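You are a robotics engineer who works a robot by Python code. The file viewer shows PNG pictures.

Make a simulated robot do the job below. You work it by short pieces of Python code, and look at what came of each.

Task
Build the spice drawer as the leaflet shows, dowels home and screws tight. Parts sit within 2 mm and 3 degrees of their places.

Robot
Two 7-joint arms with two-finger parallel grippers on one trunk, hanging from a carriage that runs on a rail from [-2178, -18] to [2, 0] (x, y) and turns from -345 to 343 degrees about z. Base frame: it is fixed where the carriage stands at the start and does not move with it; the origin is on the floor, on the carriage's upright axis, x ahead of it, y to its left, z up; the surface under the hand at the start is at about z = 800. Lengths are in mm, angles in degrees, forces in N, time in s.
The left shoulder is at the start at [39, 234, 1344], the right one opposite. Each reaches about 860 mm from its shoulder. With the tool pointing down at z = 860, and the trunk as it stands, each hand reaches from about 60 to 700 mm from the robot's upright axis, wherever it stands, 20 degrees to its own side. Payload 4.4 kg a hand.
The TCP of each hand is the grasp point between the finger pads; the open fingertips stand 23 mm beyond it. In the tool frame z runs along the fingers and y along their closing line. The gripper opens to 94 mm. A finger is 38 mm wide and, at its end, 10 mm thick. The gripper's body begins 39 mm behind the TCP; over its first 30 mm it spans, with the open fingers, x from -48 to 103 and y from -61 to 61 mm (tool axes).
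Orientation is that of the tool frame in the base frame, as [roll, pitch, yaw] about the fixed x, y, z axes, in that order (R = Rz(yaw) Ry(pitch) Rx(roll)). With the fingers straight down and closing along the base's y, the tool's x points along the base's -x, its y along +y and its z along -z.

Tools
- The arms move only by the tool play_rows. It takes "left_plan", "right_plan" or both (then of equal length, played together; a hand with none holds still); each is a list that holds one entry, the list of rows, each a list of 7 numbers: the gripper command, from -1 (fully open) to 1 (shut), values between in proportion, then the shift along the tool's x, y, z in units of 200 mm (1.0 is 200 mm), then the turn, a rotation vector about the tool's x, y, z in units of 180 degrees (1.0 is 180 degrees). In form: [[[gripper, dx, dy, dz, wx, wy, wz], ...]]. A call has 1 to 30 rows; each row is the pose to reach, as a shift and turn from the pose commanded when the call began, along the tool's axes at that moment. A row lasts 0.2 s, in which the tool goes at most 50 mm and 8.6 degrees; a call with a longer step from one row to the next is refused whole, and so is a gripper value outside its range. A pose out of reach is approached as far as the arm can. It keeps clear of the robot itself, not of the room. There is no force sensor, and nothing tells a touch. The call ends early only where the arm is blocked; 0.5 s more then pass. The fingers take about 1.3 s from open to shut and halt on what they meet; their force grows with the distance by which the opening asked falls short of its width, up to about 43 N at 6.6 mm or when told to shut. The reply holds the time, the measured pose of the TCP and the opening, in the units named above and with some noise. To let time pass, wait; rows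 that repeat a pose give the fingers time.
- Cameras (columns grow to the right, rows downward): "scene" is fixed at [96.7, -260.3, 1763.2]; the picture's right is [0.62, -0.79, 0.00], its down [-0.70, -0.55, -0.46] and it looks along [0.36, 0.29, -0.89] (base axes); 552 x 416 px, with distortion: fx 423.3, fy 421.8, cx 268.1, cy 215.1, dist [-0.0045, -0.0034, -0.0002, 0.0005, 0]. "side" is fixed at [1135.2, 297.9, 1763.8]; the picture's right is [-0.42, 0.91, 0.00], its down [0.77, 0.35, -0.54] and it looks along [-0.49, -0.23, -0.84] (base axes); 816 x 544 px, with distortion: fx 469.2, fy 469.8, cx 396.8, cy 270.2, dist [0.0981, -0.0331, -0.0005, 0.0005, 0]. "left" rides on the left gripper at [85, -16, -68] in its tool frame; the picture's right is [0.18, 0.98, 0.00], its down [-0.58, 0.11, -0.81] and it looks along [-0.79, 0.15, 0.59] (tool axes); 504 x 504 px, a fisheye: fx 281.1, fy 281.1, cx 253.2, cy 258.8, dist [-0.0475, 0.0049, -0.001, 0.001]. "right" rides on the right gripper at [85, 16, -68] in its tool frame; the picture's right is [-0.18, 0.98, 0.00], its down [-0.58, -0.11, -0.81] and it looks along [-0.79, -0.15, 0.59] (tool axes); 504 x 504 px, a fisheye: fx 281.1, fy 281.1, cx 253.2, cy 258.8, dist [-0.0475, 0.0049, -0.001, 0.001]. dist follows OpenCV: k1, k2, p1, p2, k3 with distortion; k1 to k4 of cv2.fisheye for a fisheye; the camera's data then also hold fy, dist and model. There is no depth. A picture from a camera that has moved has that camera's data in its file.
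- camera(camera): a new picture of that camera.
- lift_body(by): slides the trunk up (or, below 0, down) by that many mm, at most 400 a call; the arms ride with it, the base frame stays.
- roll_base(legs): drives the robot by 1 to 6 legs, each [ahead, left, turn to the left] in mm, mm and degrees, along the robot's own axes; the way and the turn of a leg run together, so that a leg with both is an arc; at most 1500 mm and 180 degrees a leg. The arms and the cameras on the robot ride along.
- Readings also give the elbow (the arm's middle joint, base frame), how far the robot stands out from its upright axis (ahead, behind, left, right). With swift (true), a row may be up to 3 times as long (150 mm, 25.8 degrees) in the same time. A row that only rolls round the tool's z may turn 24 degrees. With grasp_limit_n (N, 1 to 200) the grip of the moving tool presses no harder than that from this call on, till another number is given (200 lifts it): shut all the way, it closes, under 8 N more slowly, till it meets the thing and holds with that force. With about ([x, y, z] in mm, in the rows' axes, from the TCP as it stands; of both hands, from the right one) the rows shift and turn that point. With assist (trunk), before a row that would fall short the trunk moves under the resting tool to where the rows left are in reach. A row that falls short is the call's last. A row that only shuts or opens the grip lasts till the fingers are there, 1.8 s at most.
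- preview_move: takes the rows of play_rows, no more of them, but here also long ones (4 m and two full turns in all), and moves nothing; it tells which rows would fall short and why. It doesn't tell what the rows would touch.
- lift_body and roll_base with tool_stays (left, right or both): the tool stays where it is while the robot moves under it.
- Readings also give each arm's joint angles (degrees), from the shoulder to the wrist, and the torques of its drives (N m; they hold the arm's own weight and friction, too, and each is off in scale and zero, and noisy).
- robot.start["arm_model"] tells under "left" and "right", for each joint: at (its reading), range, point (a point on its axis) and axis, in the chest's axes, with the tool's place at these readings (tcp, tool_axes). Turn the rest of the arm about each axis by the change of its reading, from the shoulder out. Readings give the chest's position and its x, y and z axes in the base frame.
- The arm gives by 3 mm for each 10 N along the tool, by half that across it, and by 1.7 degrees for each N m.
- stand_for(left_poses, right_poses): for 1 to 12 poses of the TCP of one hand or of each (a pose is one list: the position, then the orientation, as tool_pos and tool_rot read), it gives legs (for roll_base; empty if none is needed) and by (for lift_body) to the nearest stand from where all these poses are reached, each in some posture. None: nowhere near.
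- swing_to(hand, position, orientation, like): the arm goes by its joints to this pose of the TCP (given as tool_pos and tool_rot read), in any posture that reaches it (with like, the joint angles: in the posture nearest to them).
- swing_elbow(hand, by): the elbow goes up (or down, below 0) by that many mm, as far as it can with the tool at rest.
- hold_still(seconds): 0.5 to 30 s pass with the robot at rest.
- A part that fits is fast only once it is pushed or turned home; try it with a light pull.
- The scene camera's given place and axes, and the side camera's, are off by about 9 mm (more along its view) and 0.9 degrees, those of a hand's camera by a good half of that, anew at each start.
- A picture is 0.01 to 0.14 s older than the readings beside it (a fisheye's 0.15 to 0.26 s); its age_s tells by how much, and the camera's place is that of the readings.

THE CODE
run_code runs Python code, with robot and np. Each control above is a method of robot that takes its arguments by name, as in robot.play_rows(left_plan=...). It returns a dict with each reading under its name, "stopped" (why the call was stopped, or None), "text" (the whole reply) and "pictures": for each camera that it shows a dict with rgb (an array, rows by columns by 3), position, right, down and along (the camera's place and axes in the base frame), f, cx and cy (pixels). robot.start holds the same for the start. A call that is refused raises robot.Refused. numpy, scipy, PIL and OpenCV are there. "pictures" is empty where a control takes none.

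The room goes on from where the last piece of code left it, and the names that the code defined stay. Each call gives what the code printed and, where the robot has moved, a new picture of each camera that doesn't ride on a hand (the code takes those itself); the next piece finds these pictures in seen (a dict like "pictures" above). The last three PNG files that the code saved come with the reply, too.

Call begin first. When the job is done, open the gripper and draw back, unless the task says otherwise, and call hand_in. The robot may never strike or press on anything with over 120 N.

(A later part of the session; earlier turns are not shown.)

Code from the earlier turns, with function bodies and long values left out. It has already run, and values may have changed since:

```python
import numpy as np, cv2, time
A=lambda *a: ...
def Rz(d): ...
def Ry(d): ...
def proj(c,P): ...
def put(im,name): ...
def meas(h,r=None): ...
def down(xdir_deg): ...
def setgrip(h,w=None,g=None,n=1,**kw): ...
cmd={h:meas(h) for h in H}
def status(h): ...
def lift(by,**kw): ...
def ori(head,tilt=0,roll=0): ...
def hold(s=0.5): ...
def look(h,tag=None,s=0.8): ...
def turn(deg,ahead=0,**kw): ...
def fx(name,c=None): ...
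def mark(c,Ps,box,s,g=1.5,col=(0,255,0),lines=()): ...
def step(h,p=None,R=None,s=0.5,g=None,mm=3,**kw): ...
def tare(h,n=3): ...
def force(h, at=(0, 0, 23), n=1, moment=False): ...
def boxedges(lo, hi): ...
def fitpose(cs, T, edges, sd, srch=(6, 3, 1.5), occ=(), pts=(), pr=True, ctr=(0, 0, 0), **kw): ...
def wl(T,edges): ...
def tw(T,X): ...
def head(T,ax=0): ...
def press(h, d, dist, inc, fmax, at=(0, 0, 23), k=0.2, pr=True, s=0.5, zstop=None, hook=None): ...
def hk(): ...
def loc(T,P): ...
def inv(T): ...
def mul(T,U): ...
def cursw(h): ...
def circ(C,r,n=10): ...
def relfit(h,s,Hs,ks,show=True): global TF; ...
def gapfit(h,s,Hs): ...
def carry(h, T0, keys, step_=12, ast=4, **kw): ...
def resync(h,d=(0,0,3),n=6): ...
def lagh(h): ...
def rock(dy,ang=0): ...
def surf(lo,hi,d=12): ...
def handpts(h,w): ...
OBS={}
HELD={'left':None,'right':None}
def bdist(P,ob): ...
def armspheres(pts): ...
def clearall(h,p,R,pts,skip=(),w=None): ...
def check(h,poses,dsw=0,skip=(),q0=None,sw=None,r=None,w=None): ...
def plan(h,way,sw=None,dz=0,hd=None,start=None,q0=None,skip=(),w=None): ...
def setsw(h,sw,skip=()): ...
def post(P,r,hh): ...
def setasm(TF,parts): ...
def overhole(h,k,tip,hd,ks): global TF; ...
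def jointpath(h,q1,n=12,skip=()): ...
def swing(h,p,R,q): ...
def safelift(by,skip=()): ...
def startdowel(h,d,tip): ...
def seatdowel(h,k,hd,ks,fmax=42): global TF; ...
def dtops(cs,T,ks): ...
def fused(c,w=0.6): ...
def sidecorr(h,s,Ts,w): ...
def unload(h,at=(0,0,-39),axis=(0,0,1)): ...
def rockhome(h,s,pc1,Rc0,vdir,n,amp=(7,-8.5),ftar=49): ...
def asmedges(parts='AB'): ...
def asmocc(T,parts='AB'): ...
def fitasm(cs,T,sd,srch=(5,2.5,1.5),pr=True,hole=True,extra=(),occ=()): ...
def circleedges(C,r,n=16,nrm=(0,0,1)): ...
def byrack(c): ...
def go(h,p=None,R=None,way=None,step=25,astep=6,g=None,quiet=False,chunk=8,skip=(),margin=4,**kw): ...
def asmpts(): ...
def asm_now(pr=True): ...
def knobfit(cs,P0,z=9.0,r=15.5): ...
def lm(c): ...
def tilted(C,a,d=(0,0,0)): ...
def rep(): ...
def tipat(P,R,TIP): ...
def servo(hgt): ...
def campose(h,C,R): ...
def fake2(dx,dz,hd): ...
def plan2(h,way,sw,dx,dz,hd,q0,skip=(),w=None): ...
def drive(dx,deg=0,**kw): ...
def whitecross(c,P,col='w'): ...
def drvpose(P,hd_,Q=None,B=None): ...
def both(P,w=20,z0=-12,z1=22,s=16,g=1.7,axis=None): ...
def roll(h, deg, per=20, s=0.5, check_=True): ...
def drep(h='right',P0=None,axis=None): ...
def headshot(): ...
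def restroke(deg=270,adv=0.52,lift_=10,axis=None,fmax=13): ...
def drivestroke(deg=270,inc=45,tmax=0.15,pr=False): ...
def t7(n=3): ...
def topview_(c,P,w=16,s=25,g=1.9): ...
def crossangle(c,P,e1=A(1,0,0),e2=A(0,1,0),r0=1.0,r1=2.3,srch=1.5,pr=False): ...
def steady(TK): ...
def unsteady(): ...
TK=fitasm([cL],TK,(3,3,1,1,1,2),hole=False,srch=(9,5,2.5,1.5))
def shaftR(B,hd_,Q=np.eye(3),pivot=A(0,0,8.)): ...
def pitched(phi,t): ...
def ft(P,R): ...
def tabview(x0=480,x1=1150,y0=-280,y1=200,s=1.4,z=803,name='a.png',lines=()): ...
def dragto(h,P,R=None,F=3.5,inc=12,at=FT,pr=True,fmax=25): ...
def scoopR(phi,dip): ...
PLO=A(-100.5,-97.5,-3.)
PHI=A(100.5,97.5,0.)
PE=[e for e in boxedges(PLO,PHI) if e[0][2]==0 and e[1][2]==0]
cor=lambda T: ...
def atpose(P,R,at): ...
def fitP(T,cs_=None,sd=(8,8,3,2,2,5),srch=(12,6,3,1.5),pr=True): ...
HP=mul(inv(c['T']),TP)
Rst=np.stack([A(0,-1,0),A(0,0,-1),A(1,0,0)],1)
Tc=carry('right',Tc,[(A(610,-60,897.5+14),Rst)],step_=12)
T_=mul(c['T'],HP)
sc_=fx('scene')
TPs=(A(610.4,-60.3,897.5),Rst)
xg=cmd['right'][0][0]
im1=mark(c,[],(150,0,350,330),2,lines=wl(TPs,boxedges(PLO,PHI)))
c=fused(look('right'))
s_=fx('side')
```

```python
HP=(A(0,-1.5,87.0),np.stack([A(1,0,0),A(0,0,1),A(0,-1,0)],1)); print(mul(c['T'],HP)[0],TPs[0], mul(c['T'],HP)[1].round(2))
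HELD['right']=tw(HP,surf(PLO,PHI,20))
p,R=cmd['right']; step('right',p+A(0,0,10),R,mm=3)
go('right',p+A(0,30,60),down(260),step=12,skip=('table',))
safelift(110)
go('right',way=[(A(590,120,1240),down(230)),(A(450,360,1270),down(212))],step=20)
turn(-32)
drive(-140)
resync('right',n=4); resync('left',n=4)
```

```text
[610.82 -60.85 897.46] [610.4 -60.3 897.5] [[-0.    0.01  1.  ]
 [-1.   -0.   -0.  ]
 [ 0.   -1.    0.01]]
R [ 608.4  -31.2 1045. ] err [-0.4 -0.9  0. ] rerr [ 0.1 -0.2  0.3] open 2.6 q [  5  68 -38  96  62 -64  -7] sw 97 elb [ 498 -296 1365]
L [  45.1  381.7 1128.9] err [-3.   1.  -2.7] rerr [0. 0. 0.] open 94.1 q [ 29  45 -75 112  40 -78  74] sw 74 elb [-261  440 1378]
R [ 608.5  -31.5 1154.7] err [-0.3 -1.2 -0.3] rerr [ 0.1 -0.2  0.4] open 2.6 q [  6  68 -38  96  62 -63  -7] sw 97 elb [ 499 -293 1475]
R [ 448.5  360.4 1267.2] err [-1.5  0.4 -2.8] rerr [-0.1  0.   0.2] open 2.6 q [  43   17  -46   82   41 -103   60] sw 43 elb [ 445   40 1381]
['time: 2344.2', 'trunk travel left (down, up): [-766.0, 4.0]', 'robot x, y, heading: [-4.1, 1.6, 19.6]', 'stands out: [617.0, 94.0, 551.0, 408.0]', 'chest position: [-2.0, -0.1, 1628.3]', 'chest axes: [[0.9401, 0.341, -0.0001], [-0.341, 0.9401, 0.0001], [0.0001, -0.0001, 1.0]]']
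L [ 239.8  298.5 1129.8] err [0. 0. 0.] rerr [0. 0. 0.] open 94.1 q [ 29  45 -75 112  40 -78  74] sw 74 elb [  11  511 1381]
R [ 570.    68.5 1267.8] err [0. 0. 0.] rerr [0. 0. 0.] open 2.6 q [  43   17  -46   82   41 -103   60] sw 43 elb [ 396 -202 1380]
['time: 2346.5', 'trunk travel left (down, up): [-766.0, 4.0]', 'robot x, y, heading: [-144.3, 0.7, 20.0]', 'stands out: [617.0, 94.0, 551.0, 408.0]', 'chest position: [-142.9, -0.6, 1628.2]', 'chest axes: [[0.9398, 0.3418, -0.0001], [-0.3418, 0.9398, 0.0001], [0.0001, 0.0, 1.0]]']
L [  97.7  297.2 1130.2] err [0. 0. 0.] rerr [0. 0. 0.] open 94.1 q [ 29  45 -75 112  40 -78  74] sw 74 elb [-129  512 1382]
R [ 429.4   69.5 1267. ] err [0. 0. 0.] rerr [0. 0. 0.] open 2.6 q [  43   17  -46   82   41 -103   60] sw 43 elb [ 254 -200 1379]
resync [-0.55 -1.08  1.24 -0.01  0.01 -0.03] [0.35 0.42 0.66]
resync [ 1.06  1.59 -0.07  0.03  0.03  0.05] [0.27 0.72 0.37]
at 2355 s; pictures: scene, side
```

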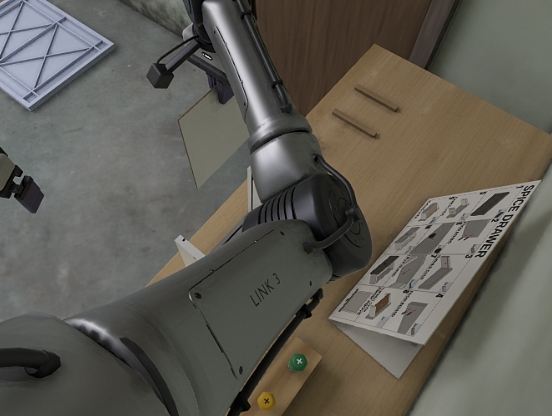

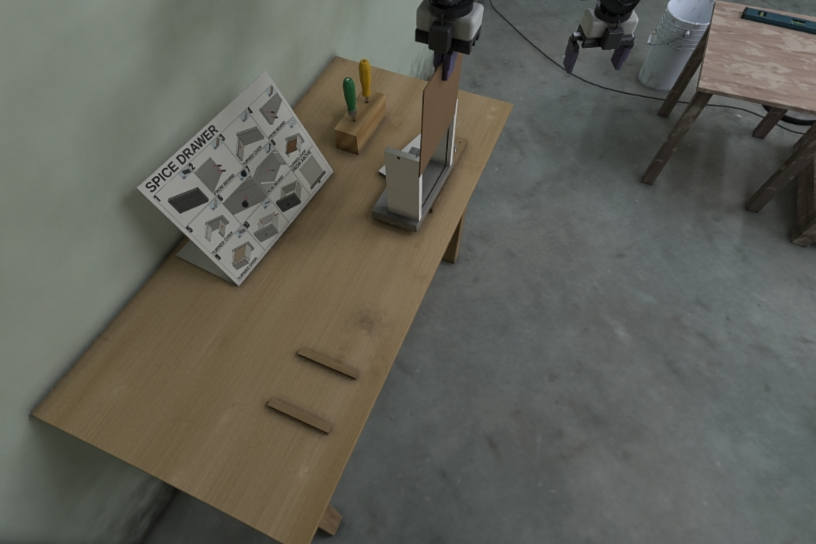

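```python
RPA=np.stack([A(1,0,0),A(0,0,-1),A(0,1,0)],1)
def ptarget(TK,h,du=0,dv=0,tilt=0,yaw=0): return mul(TK,(A(du,-49+dv,200+97.5+h),Rz(yaw)@Ry(tilt)@RPA))
setsw('right',62)
Tc=mul(cmd['right'],HP)
Tc=carry('right',Tc,[ptarget(TK,20)],step_=14)
go('left',way=[(A(200,260,1090),ori(140,0)),(A(290,190,1050),ori(80,0))],step=20)
cR=fused(look('right')); cL=fused(look('left',s=0))
Tn=fitasm([cR,cL],TK,(2,2,1,0.5,0.5,0.5),hole=False,occ=[(mul(cR['T'],HP),PLO,PHI)])
Tp=mul(cR['T'],HP)
put(np.hstack([mark(c,[],(0,0,504,360),1.9,lines=wl(Tn,asmedges())+wl(Tp,boxedges(PLO,PHI))) for c in (cR,cL)]),'r.png')
```

```text
sw 43 -> 63
R [ 342.5   21.5 1248.1] err [-1.2 -0.1 -1. ] rerr [ 0.3  0.  -0.1] open 2.6 q [ 44  34 -65 103  54 -92  81] sw 64 elb [ 263 -299 1406]
L [ 290.3  189.7 1049.9] err [ 0.3 -0.3 -0.1] rerr [-0.3  0.1 -0.3] open 94.1 q [ 51   9 -99  61  60 -60 -57] sw 83 elb [  72  360 1388]
asm [342.04 -15.27 842.48] head 179.07 up [ 0.09 -1.7  57.28] holes 0
at 2365 s; pictures: scene, side, r.png
```

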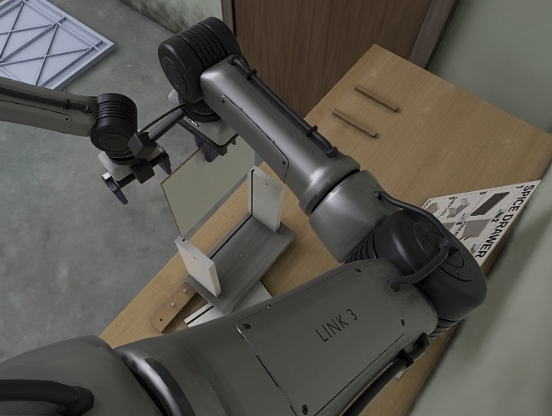

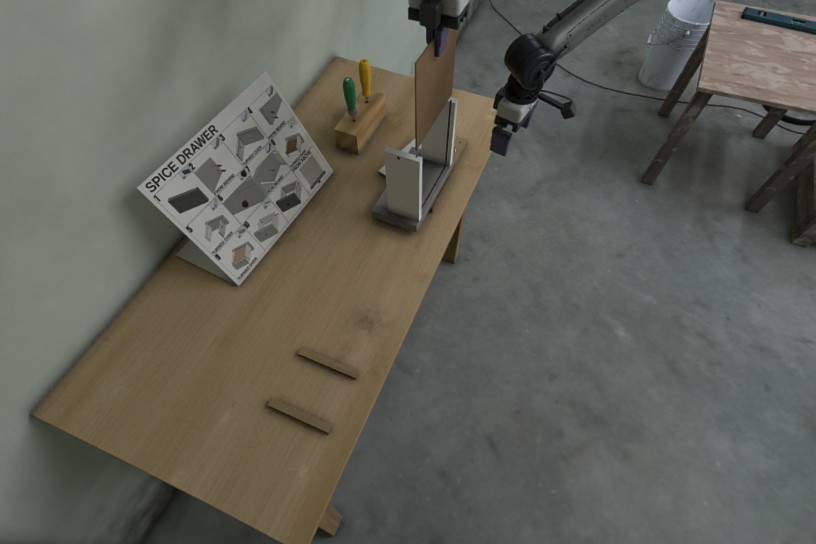

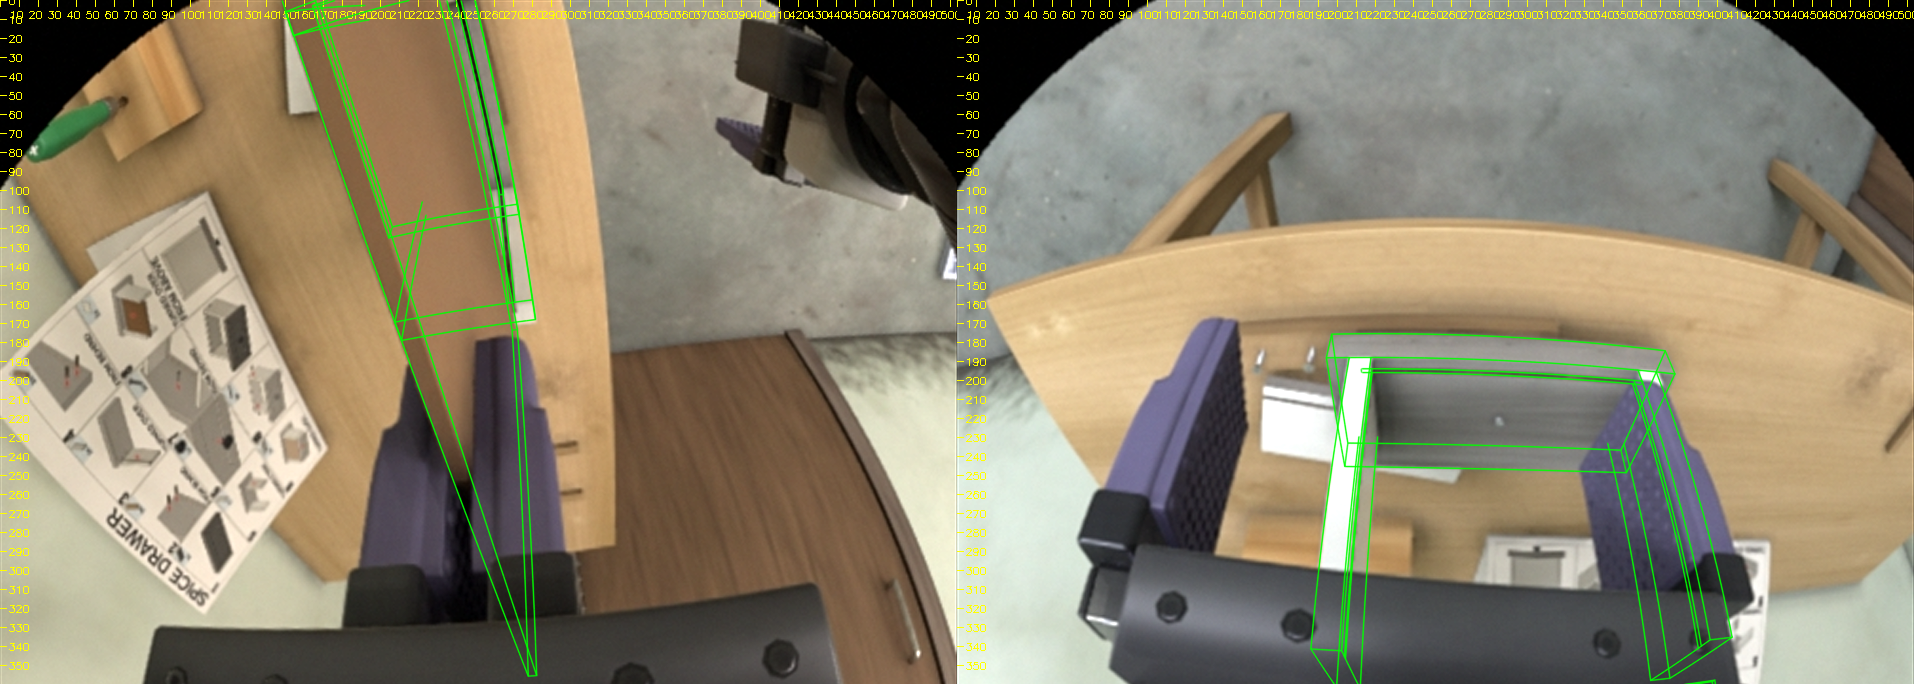

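```python
TK=Tn; setasm(TK,'AB')
OBS['panel']=(Tp,PLO,PHI); HP_keep=HELD['right']
go('left',way=[(A(200,220,1090),ori(40,10)),(A(170,130,1100),ori(0,45))],step=20)
go('left',A(195,42,1095),ori(0,45),step=15)
del OBS['panel']
cR=fused(look('right')); cL=fused(look('left',s=0)); Tp=mul(cR['T'],HP)
NB=tw(TK,(98,-50.5,200)); NA=tw(TK,(-98,-50.5,200))
u,v=proj(cL,NB).astype(int); u2,v2=proj(cR,NA).astype(int)
put(np.hstack([mark(cL,[],(0,0,504,360),1.9,lines=wl(TK,asmedges())+wl(Tp,boxedges(PLO,PHI)))[:660],mark(cL,[],(u-30,v-30,u+30,v+30),11,lines=wl(TK,asmedges())+wl(Tp,boxedges(PLO,PHI)))]),'l.png')
```

```text
L [ 168.9  128.4 1100. ] err [-1.1 -1.6  0. ] rerr [-0.  -0.1 -0.2] open 94.1 q [  53   16 -127  102  -10  -72  -67] sw 90 elb [  52  402 1395]
L [ 194.4   42.1 1094.1] err [-0.6  0.1 -0.9] rerr [-0.  -0.1 -0.1] open 94.1 q [  49    4 -123   92   -5  -74  -70] sw 80 elb [  69  327 1370]
at 2372 s; pictures: scene, side, l.png
```

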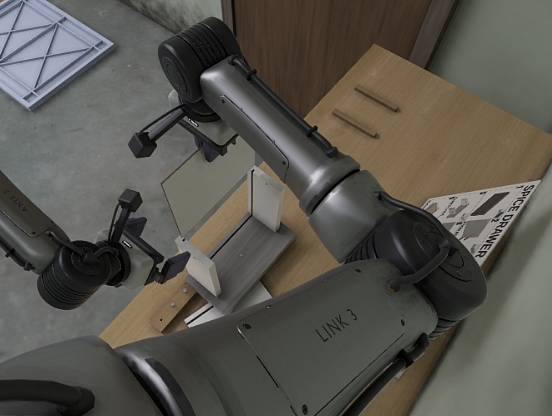

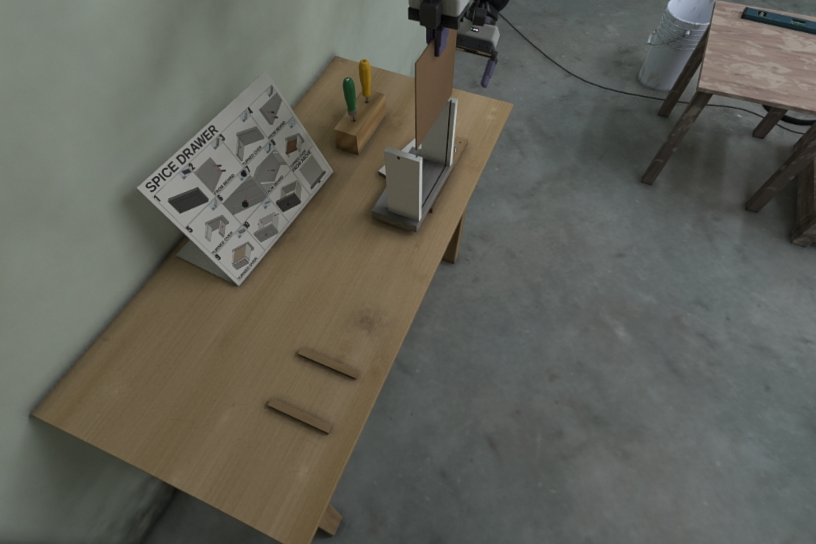

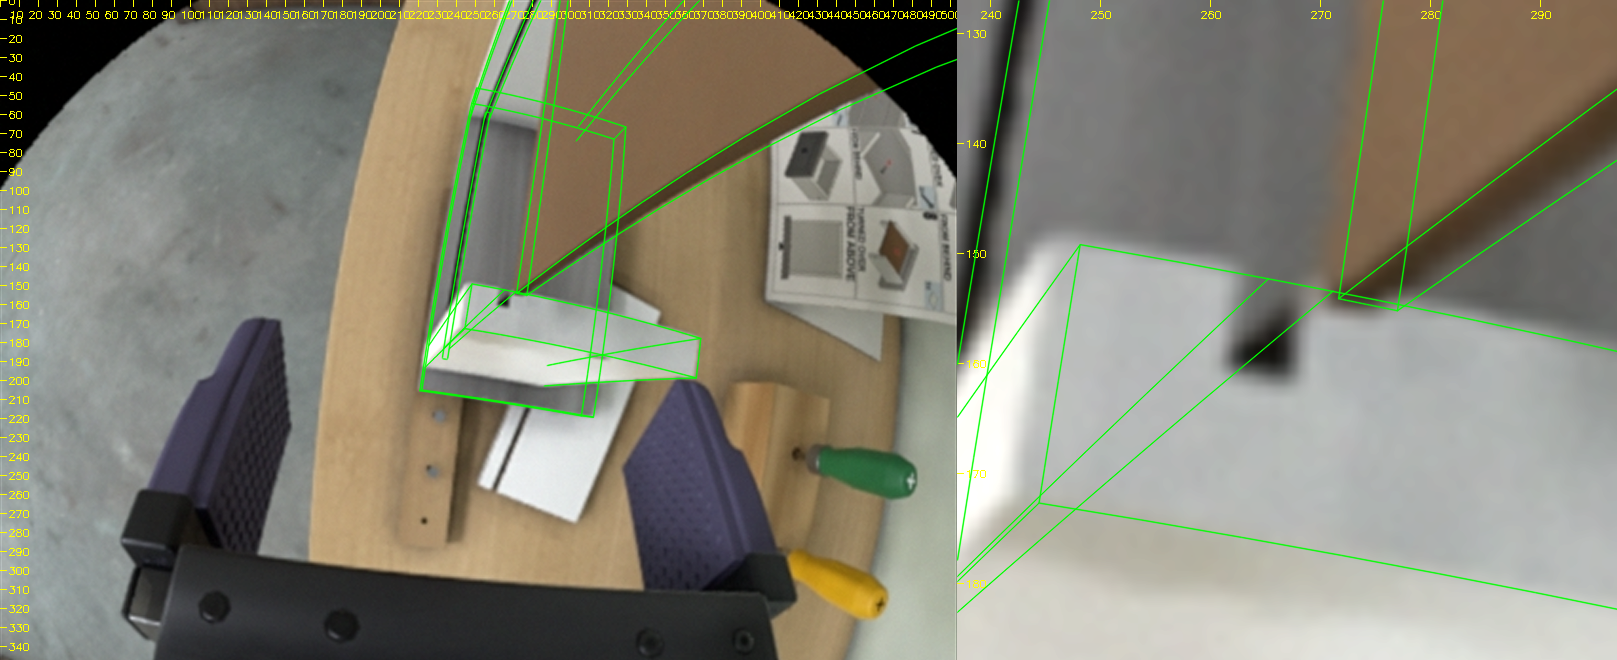

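```python
PE2=boxedges(PLO,PHI)
def relfit(pr=True):
    global TK
    cR=fused(look('right')); cL=fused(look('left',s=0)); Tp=mul(cR['T'],HP)
    TKl=fitasm([cL],TK,(2,2,0.5,0.5,0.3,0.5),hole=False,occ=[(Tp,PLO,PHI)],pr=False)
    Tpl=fitpose([cL],Tp,PE2,(1.5,1.5,0.7,0.15,0.15,0.3),srch=(4,2,1.5),occ=asmocc(TKl)+[(Tp,PLO,PHI)],pr=False)
    TKr=fitasm([cR],TKl,(1,1.5,0.5,0.3,0.1,0.3),hole=False,occ=[(Tp,PLO,PHI)],pr=False)
    Tpr=fitpose([cR],Tp,PE2,(0.5,0.3,0.3,0.3,0.1,0.3),srch=(3,1.5),occ=[(Tp,PLO,PHI)],pr=False)
    cB=loc(TKl,tw(Tpl,(100.5,97.5,-1.5))); cA=loc(TKl,tw(Tpl,(-100.5,97.5,-1.5))); cAr=loc(TKr,tw(Tpr,(-100.5,97.5,-1.5)))
    if pr: print('B',cB.round(2),'A(left cam)',cA.round(2),'A(right cam)',cAr.round(2),'TK',TKl[0].round(1),(TKl[1][:2,2]*57.3).round(2),round(head(TKl),2))
    return cB,cA,cAr,cL,cR,TKl,Tpl,TKr,Tpr
def showrel(o,lines=True):
    cB,cA,cAr,cL,cR,TKl,Tpl,TKr,Tpr=o
    u,v=proj(cL,tw(TKl,(98,-50.5,200))).astype(int); u2,v2=proj(cR,tw(TKr,(-98,-50.5,200))).astype(int)
    put(np.hstack([mark(cL,[],(u-22,v-25,u+22,v+19),11,lines=wl(TKl,asmedges())+wl(Tpl,PE2)),mark(cL,[],(u-22,v-25,u+22,v+19),11),mark(cR,[],(u2-22,v2-25,u2+22,v2+19),11,lines=wl(TKr,asmedges())+wl(Tpr,PE2)),mark(cR,[],(u2-22,v2-25,u2+22,v2+19),11)]),'l.png')
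o=relfit(); TK=o[5]; setasm(TK,'AB')
Tt=ptarget(TK,9,tilt=2.0); print(loc(TK,tw(Tt,(100.5,97.5,-1.5))))
du=100.0-loc(TK,tw(Tt,(100.5,97.5,-1.5)))[0]
Tt=ptarget(TK,9,du=du,tilt=2.0)
step('right',*mul(Tt,inv(HP)),mm=4)
o=relfit(); showrel(o)
```

```text
B [100.55 -49.76 218.01] A(left cam) [-100.45  -49.95  218.94] A(right cam) [-99.39 -50.74 218.95] TK [341.  -13.5 843.8] [ 0.37 -1.71] 178.99
[ 97.04 -50.5  205.55]
B [100.22 -51.16 204.49] A(left cam) [-100.65  -51.33  211.65] A(right cam) [-99.89 -52.02 211.63] TK [341.  -13.5 843.6] [ 0.34 -1.74] 179.01
at 2375 s; pictures: scene, side, l.png
```

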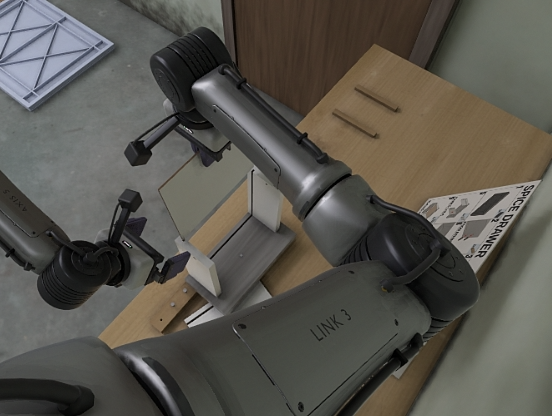

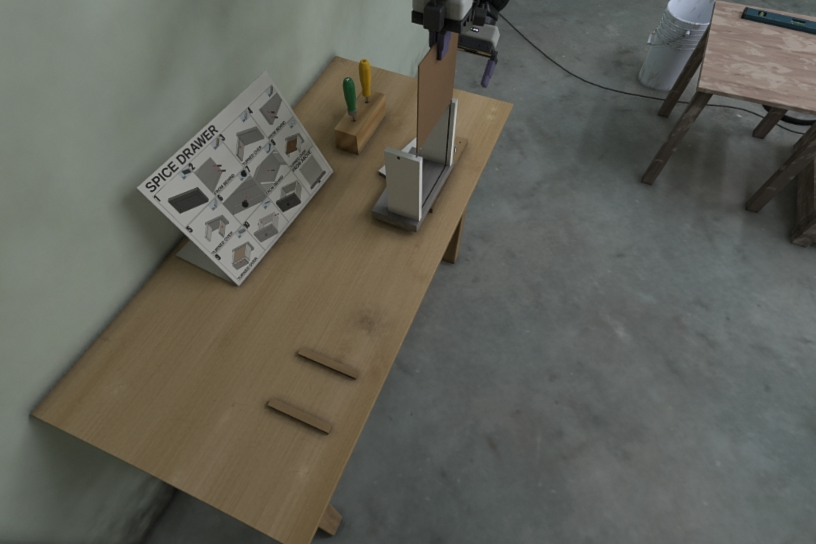

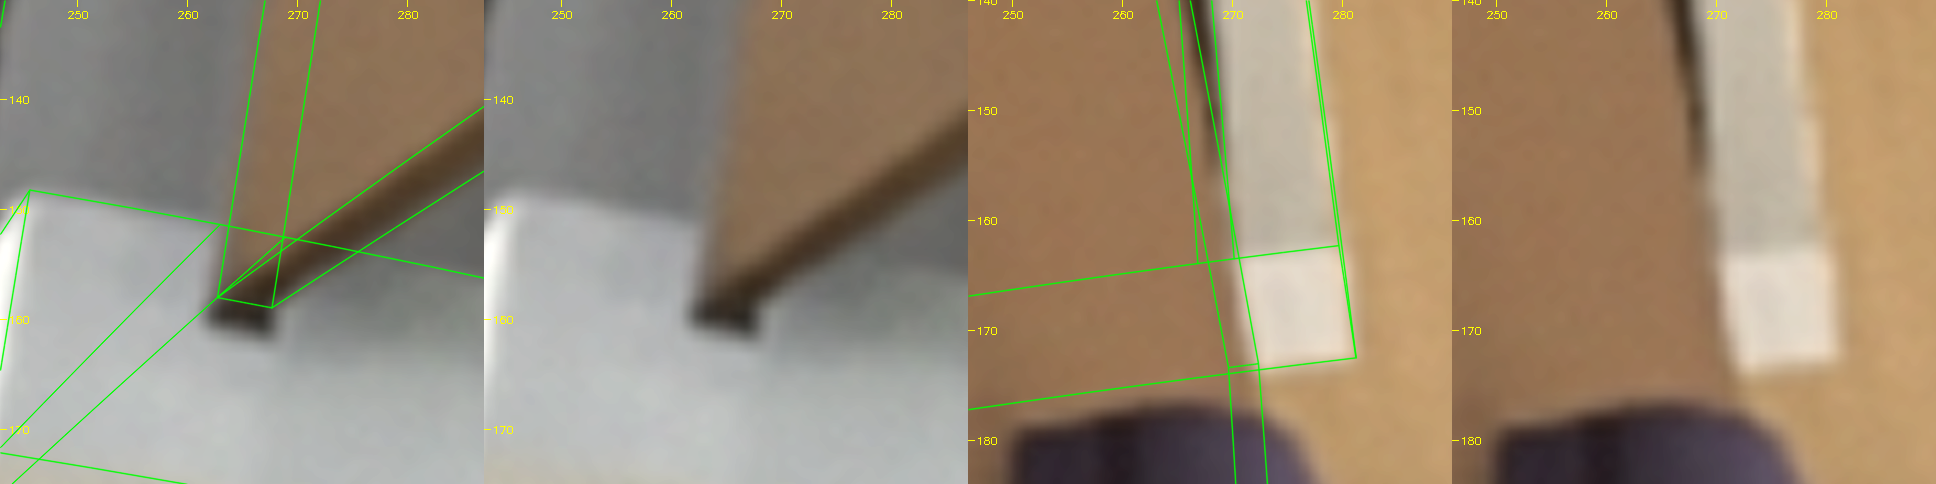

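```python
def pcorr(dvB,dvA,du=0,dw=0):
    # shift the panel in the assembly frame
    Tc=mul(cmd['right'],HP); B=tw(Tc,(100.5,97.5,-1.5)); ang=-np.degrees((dvA-dvB)/201.)
    Q=TK[1]@Rz(ang)@TK[1].T; p,R=cmd['right']
    step('right',B+Q@(p-B)+TK[1]@A(du,dvB,dw),Q@R)
tare('right')
pcorr(0.65,1.1,0.0,-2.5); o=relfit()
for i in range(5):
    pcorr(np.clip(-50.5-o[0][1],-0.3,0.3) if o[0][2]>200.5 else 0,np.clip(-50.5-(o[1][1]+o[2][1])/2,-0.4,0.4),0,-1.3); f=force('right',at=(100,0,185)); print(f.round(1),end=' '); o=relfit()
    if f[2]>2: break
showrel(o)
```

```text
B [100.33 -51.05 202.04] A(left cam) [-100.54  -51.3   209.24] A(right cam) [-99.7  -51.92 209.11] TK [340.7 -13.8 843.7] [ 0.41 -1.68] 178.97
[-0.  -0.  -0.5] B [100.18 -50.89 201.15] A(left cam) [-100.7   -51.14  208.15] A(right cam) [-99.91 -51.69 207.91] TK [341.  -13.8 843.6] [ 0.33 -1.71] 178.96
[ 0.  -0.  -0.3] B [ 99.89 -50.5  199.76] A(left cam) [-100.98  -50.59  206.92] A(right cam) [-100.36  -51.36  206.76] TK [340.6 -13.8 843.7] [ 0.44 -1.67] 178.99
[-0.2 -0.1 -1. ] B [ 99.7  -50.8  198.37] A(left cam) [-101.16  -49.57  205.52] A(right cam) [-100.18  -50.22  205.25] TK [340.8 -13.7 843.6] [ 0.39 -1.67] 178.98
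[-0.   0.  -0.5] B [ 99.79 -50.77 196.96] A(left cam) [-101.09  -49.53  204.  ] A(right cam) [-99.76 -50.23 204.43] TK [340.6 -13.8 843.6] [ 0.43 -1.67] 178.97
[-0.1  0.  -0.2] B [ 99.97 -49.98 195.75] A(left cam) [-100.91  -50.41  202.85] A(right cam) [-99.97 -51.08 202.51] TK [340.6 -13.8 843.7] [ 0.42 -1.67] 178.97
at 2388 s; pictures: scene, side, l.png
```

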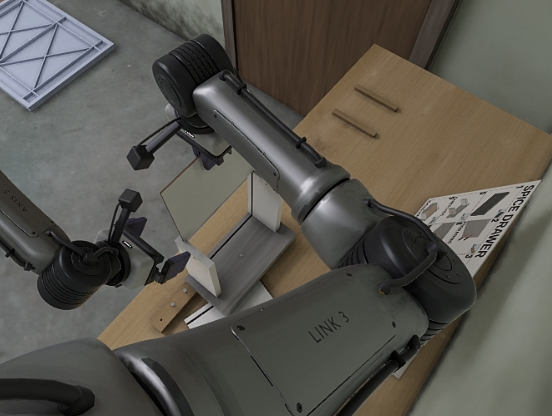

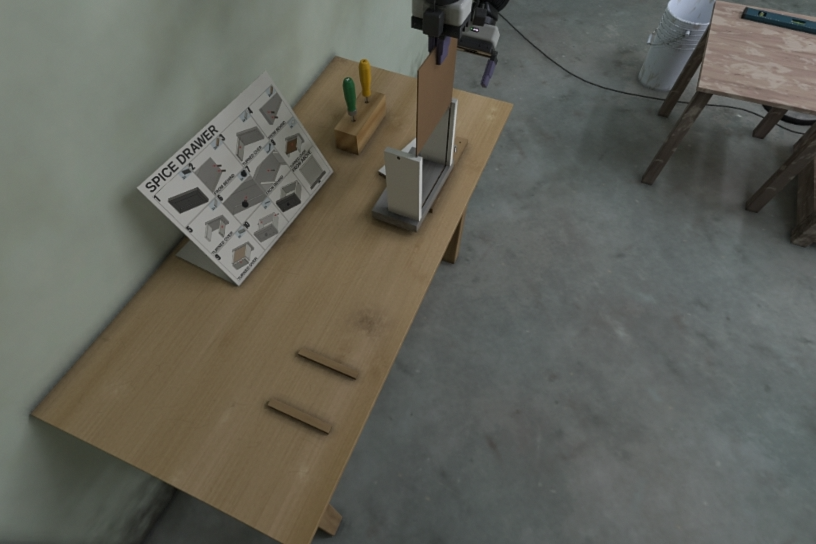

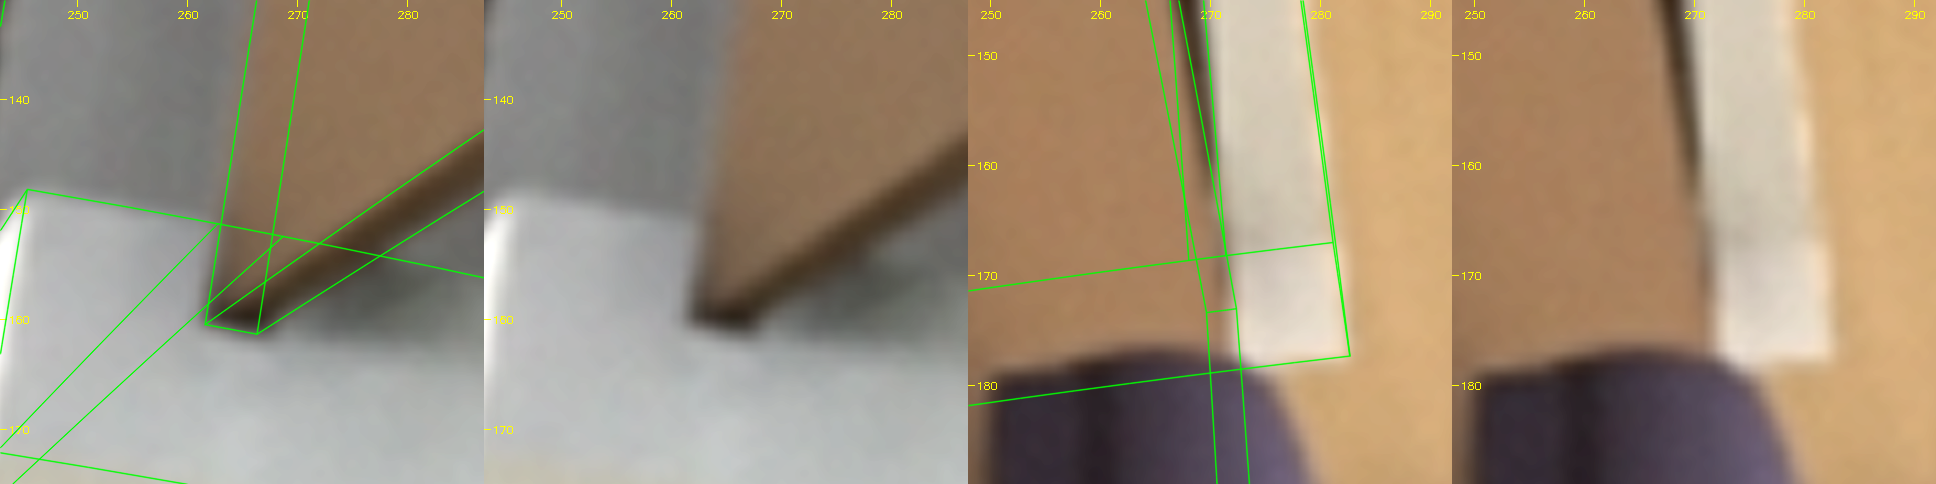

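```python
for i in range(4):
    Tc=mul(cmd['right'],HP); B=tw(Tc,(100.5,97.5,-1.5)); Q=TK[1]@Ry(-0.5)@TK[1].T; p,R=cmd['right']
    step('right',B+Q@(p-B)+TK[1]@A(0.1,0.03,0),Q@R); f=force('right',at=(-100,0,185)); print(f.round(1),end=' '); o=relfit()
    if f[2]>1.6: break
showrel(o)
```

```text
[0.  0.  0.2] B [100.66 -50.07 196.41] A(left cam) [-100.29  -50.41  200.82] A(right cam) [-99.14 -51.04 200.7 ] TK [340.9 -13.8 843.5] [ 0.37 -1.71] 178.98
[-0.   0.1  0. ] B [ 99.4  -49.84 195.16] A(left cam) [-101.56  -50.24  199.57] A(right cam) [-100.32  -50.89  199.45] TK [341.  -13.8 843.7] [ 0.34 -1.69] 178.96
[ 0.2  0.1 -0.6] B [100.31 -50.5  195.3 ] A(left cam) [-100.68  -50.78  197.49] A(right cam) [-99.75 -51.41 196.97] TK [340.7 -13.7 843.5] [ 0.43 -1.67] 178.96
[ 0.3 -0.  -0. ] B [100.63 -50.54 195.53] A(left cam) [-100.37  -50.63  195.24] A(right cam) [-99.51 -51.37 195.37] TK [341.2 -13.5 843.8] [ 0.3  -1.71] 178.99
at 2395 s; pictures: scene, side, l.png
```

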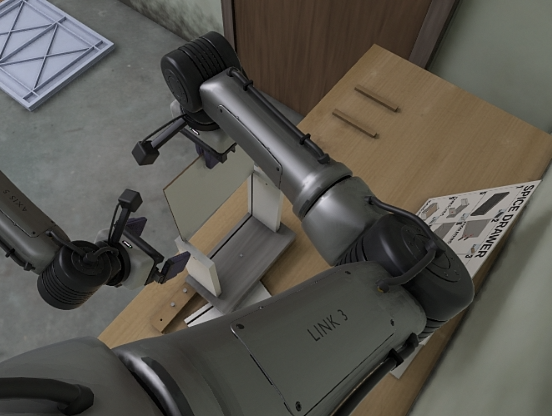

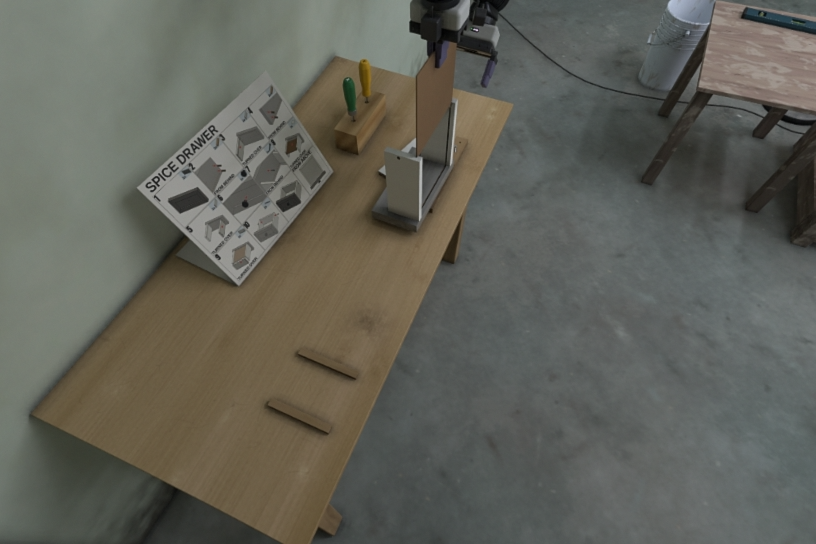

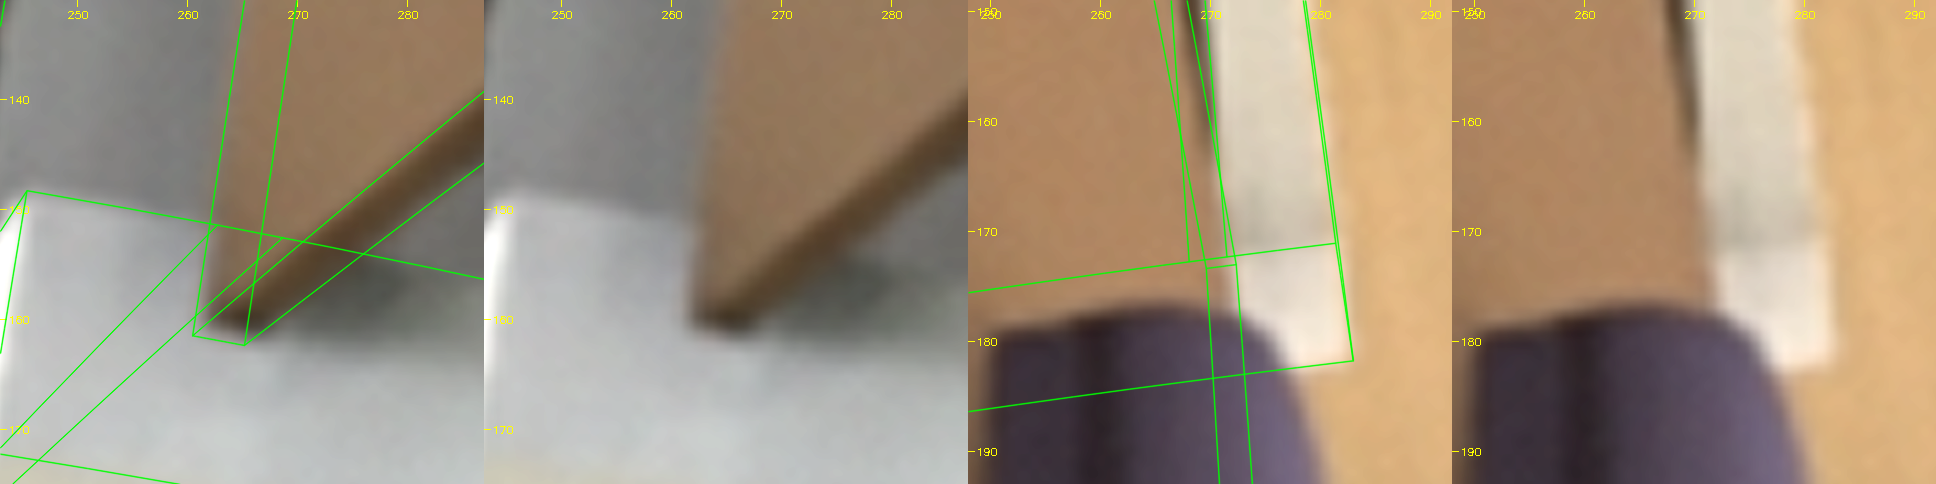

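```python
TK=o[5]; setasm(TK,'AB'); ax=TK[1][:,2]
go('left',A(90,130,1080),ori(20,45),step=20)
HELD['right']=None
log=press('right',-ax,15,3,3,at=(0,0,150),k=0.3)
if log[-1][1]<3: log=press('right',-ax,170,10,4,at=(0,0,100),k=0.3,hook=lambda:(round(loc(TK,tw(mul(cmd['right'],HP),(0,97.5,0)))[2],1),round(cursw('right'))))
status('right')
```

```text
L [  90.1  128.9 1080.3] err [ 0.1 -1.1  0.3] rerr [-0.2  0.  -0.2] open 94.1 q [  40   16 -124  103  -13  -92  -57] sw 68 elb [   0  385 1338]
 3.0 cmd [ 344.3   24.2 1223.1] at [ 343.4   24.2 1223.2] F [ 0.2  0.1 -0.9] 
 6.0 cmd [ 344.3   24.3 1220.1] at [ 345.2   24.4 1219.1] F [ 0.2  0.1 -0.8] 
 9.0 cmd [ 344.3   24.4 1217.1] at [ 343.5   24.4 1216.2] F [ 0.3 -0.1 -0.1] 
12.0 cmd [ 344.3   24.5 1214.1] at [ 345.1   24.9 1213.6] F [ 0.3  0.1 -0.2] 
15.0 cmd [ 344.3   24.6 1211.1] at [ 344.6   24.4 1209.9] F [-0.1 -0.2  0.2] 
10.0 cmd [ 344.2   24.9 1201.1] at [ 344.6   25.  1200.1] F [0.  0.2 0.2] (np.float64(171.5), 64)
20.0 cmd [ 344.2   25.2 1191.1] at [ 345.    25.7 1190.5] F [ 0.7  0.1 -1. ] (np.float64(161.5), 64)
30.0 cmd [ 344.1   25.5 1181.1] at [ 343.5   26.4 1180.7] F [ 0.3  0.1 -0. ] (np.float64(151.5), 64)
40.0 cmd [ 344.1   25.8 1171.1] at [ 345.    26.4 1171.2] F [ 0.3 -0.5  1.2] (np.float64(141.5), 64)
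50.0 cmd [ 344.    26.1 1161.1] at [ 344.4   27.2 1160.2] F [ 0.3  0.1 -0.9] (np.float64(131.5), 64)
60.0 cmd [ 344.    26.4 1151.1] at [ 344.9   27.4 1151. ] F [ 0.5 -0.2  0.7] (np.float64(121.5), 65)
70.0 cmd [ 343.9   26.7 1141.1] at [ 344.6   27.1 1141.3] F [ 0.5 -0.3  0.5] (np.float64(111.5), 64)
80.0 cmd [ 343.9   27.  1131.1] at [ 345.9   27.6 1130.8] F [ 0.4  0.2 -0.4] (np.float64(101.5), 64)
90.0 cmd [ 343.8   27.3 1121.2] at [ 344.1   27.8 1120.5] F [ 0.6  0.  -0.2] (np.float64(91.5), 64)
100.0 cmd [ 343.8   27.5 1111.2] at [ 344.8   28.  1111.8] F [ 0.3 -0.  -0.3] (np.float64(81.5), 64)
110.0 cmd [ 343.7   27.8 1101.2] at [ 344.8   28.9 1100.3] F [ 0.5  0.2 -0. ] (np.float64(71.5), 64)
120.0 cmd [ 343.7   28.1 1091.2] at [ 345.    28.6 1090.1] F [ 0.5 -0.  -0.8] (np.float64(61.5), 64)
130.0 cmd [ 343.6   28.4 1081.2] at [ 344.3   29.9 1080. ] F [ 0.6 -0.  -1.1] (np.float64(51.5), 64)
140.0 cmd [ 343.6   28.7 1071.2] at [ 344.2   29.7 1070.7] F [ 0.5  0.1 -0.2] (np.float64(41.5), 64)
150.0 cmd [ 343.5   29.  1061.2] at [ 344.2   29.2 1058.6] F [ 0.7 -0.2 -0.9] (np.float64(31.5), 63)
160.0 cmd [ 343.5   29.3 1051.2] at [ 343.9   30.2 1051. ] F [ 1.2 -0.2 -0.6] (np.float64(21.5), 63)
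170.0 cmd [ 343.6   29.6 1041.2] at [ 344.3   29.8 1041.3] F [ 0.6 -0.1 -0. ] (np.float64(11.5), 63)
R [ 344.3   29.8 1041.3] err [0.7 0.2 0.1] rerr [ 0.1 -0.   0.1] open 2.3 q [ 35  22 -70  70  44 -68  68] sw 63 elb [ 213 -240 1339]
at 2430 s; pictures: scene, side
```

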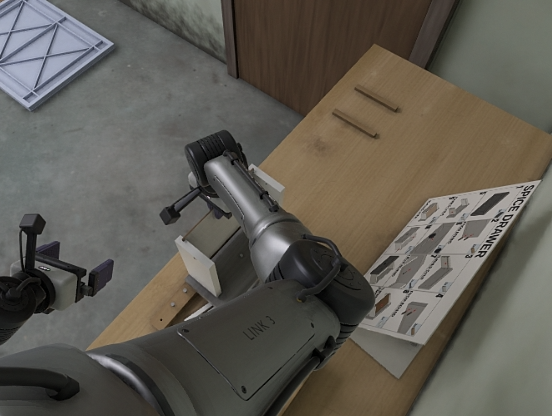

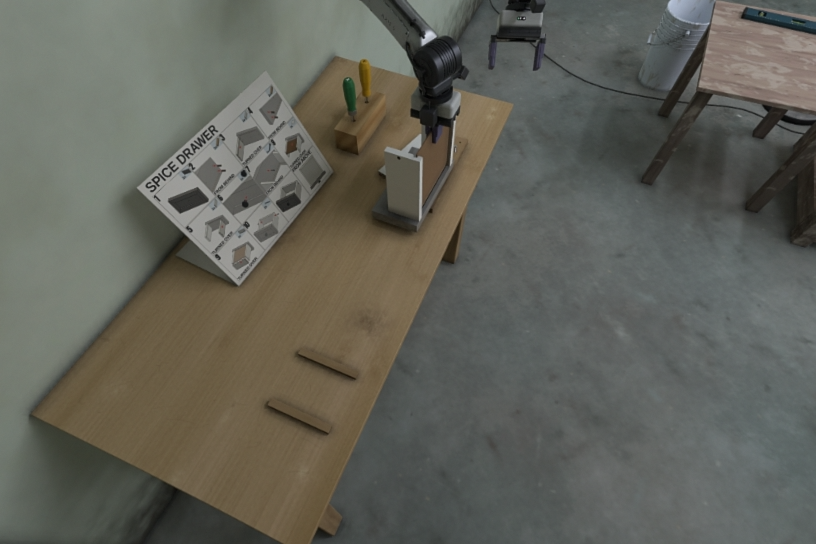

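```python
tare('right')
log=press('right',-ax,26,2,10,at=(0,0,100),k=0.3,hook=lambda:(round(loc(TK,tw(mul(cmd['right'],HP),(0,97.5,0)))[2],1),round(loc(TK,tw(mul(meas('right'),HP),(0,97.5,0)))[2],1)))
status('right')
```

```text
2.0 cmd [ 343.6   29.7 1039.2] at [ 344.2   31.1 1038.8] F [ 0.3 -0.2 -0.1] (np.float64(9.5), np.float64(9.1))
 4.0 cmd [ 343.6   29.7 1037.2] at [ 344.    31.4 1038.4] F [-0.   0.1  0.1] (np.float64(7.5), np.float64(8.6))
 6.0 cmd [ 343.5   29.8 1035.2] at [ 344.    31.  1034.7] F [0.2 0.  0.2] (np.float64(5.5), np.float64(5.0))
 8.0 cmd [ 343.5   29.9 1033.2] at [ 344.1   30.3 1032.1] F [-0.1  0.1  0.6] (np.float64(3.5), np.float64(2.4))
10.0 cmd [ 343.5   29.9 1031.2] at [ 344.3   31.5 1030.4] F [ 0.2 -0.3  0. ] (np.float64(1.5), np.float64(0.7))
12.0 cmd [ 343.5   30.  1029.2] at [ 343.9   30.6 1029.7] F [ 0.2 -0.1  0.3] (np.float64(-0.5), np.float64(-0.0))
14.0 cmd [ 343.5   30.  1027.2] at [ 342.8   30.6 1027.6] F [-0.1  0.1  0.1] (np.float64(-2.5), np.float64(-2.1))
16.0 cmd [ 343.5   30.1 1025.2] at [ 344.5   31.2 1023.9] F [-0.1  0.1  0.4] (np.float64(-4.5), np.float64(-5.8))
18.0 cmd [ 343.5   30.1 1023.2] at [ 344.1   30.5 1023.8] F [-0.1  0.1  0.9] (np.float64(-6.5), np.float64(-5.9))
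20.0 cmd [ 343.5   30.2 1021.2] at [ 344.3   29.6 1022.9] F [-0.8 -0.7  6.2] (np.float64(-8.5), np.float64(-6.8))
22.0 cmd [ 343.4   30.2 1019.2] at [ 344.7   30.1 1022.9] F [-2.6 -1.2 11.7] (np.float64(-10.5), np.float64(-6.8))
R [ 344.7   30.1 1022.9] err [ 1.3 -0.1  3.7] rerr [-0.1  0.  -0.1] open 2.3 q [ 35  20 -72  65  45 -65  67] sw 64 elb [ 210 -230 1339]
at 2443 s; pictures: scene, side
```

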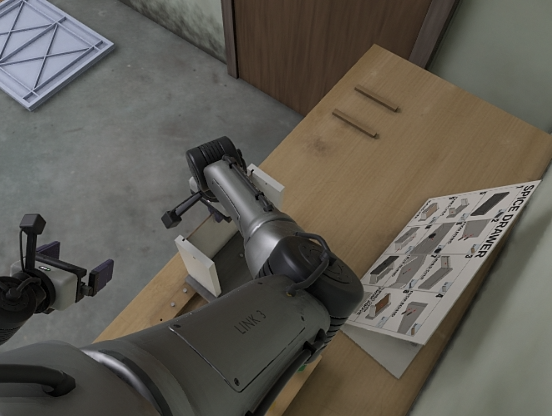

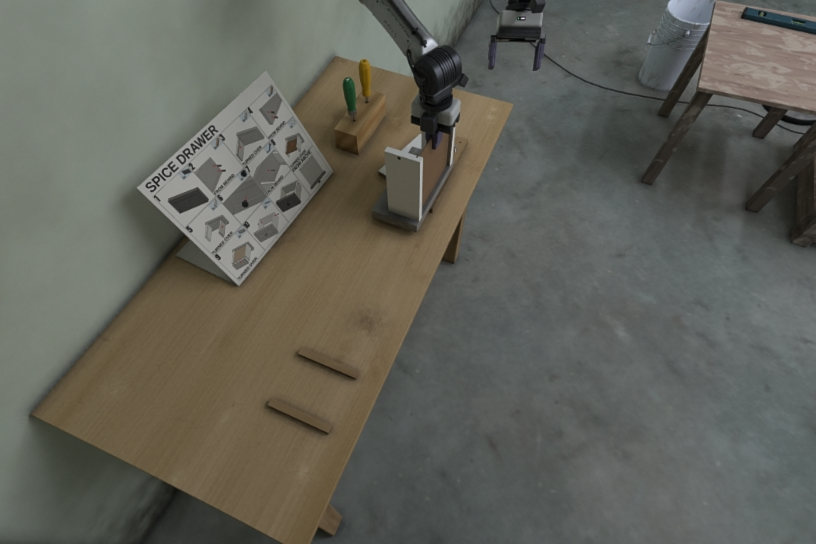

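```python
unload('right',at=(0,0,100),axis=ax)
setgrip('right',30)
go('right',cmd['right'][0]+ax*60,step=12)
setgrip('right',94)
TB=lambda TK: ptarget(TK,-206.0)
def setasm2(TK,bottom=True):
    setasm(TK,'AB')
    if bottom: OBS['bpanel']=(TB(TK),PLO,PHI)
setasm2(TK)
bvs=[]
for P,R_ in ((A(343,-30,1085),ori(270,-15)),(A(330,-10,1085),ori(230,-15))):
    go('right',P,R_,step=15); bvs.append(fused(look('right')))
occ=[(TB(TK),PLO,PHI)]
TK=fitasm(bvs,TK,(2,2,1,0.5,0.5,0.5),hole=False,occ=occ)
Tb=fitpose(bvs,TB(TK),[e for e in PE2 if e[0][1]<0 and e[1][1]<0],(0.01,0.3,3,0.01,1,0.01),srch=(4,2,1.5),occ=asmocc(TK)+occ)
print([loc(TK,tw(Tb,(x,-97.5,0))).round(2) for x in (-90,90)])
put(np.hstack([mark(c,[],(0,0,504,360),1.9,lines=wl(TK,asmedges())[:0]+wl(Tb,PE)) for c in bvs]),'r.png')
```

```text
unloaded [-0.8  0.1  1.1] err [ 0.   0.1 -0.6]
R [ 345.1   30.2 1023.2] err [ 0.1  0.1 -0.5] rerr [ 0.1  0.1 -0. ] open 30.6 q [ 35  20 -72  65  45 -65  67] sw 64 elb [ 213 -230 1339]
R [ 345.4   28.9 1083.5] err [ 0.1  0.6 -0.1] rerr [ 0.1  0.1 -0. ] open 30.6 q [ 36  25 -70  79  45 -73  71] sw 64 elb [ 226 -259 1352]
R [ 345.4   29.  1083.4] err [ 0.1  0.7 -0.2] rerr [ 0.1  0.1 -0. ] open 93.5 q [ 36  25 -70  79  45 -73  71] sw 64 elb [ 226 -259 1352]
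R [ 342.6  -29.8 1082.8] err [-0.4  0.2 -2.2] rerr [ 0.1 -0.2  0.1] open 93.5 q [ 44  40 -88  86  58 -48 -18] sw 88 elb [ 248 -337 1408]
R [ 330.6   -8.8 1084.2] err [ 0.6  1.2 -0.8] rerr [ 0.2 -0.1 -0.2] open 93.5 q [ 35  37 -78  91  37 -57  32] sw 76 elb [ 220 -328 1373]
asm [342.25 -14.94 844.65] head 179.14 up [-0.11 -1.75 57.27] holes 0
fit d [ 0.    0.87 -0.06 -0.    0.19 -0.  ] n 115 med px 0.18
[array([-90.32, -49.87, 188.61]), array([ 89.68, -49.89, 189.22])]
at 2456 s; pictures: scene, side, r.png
```

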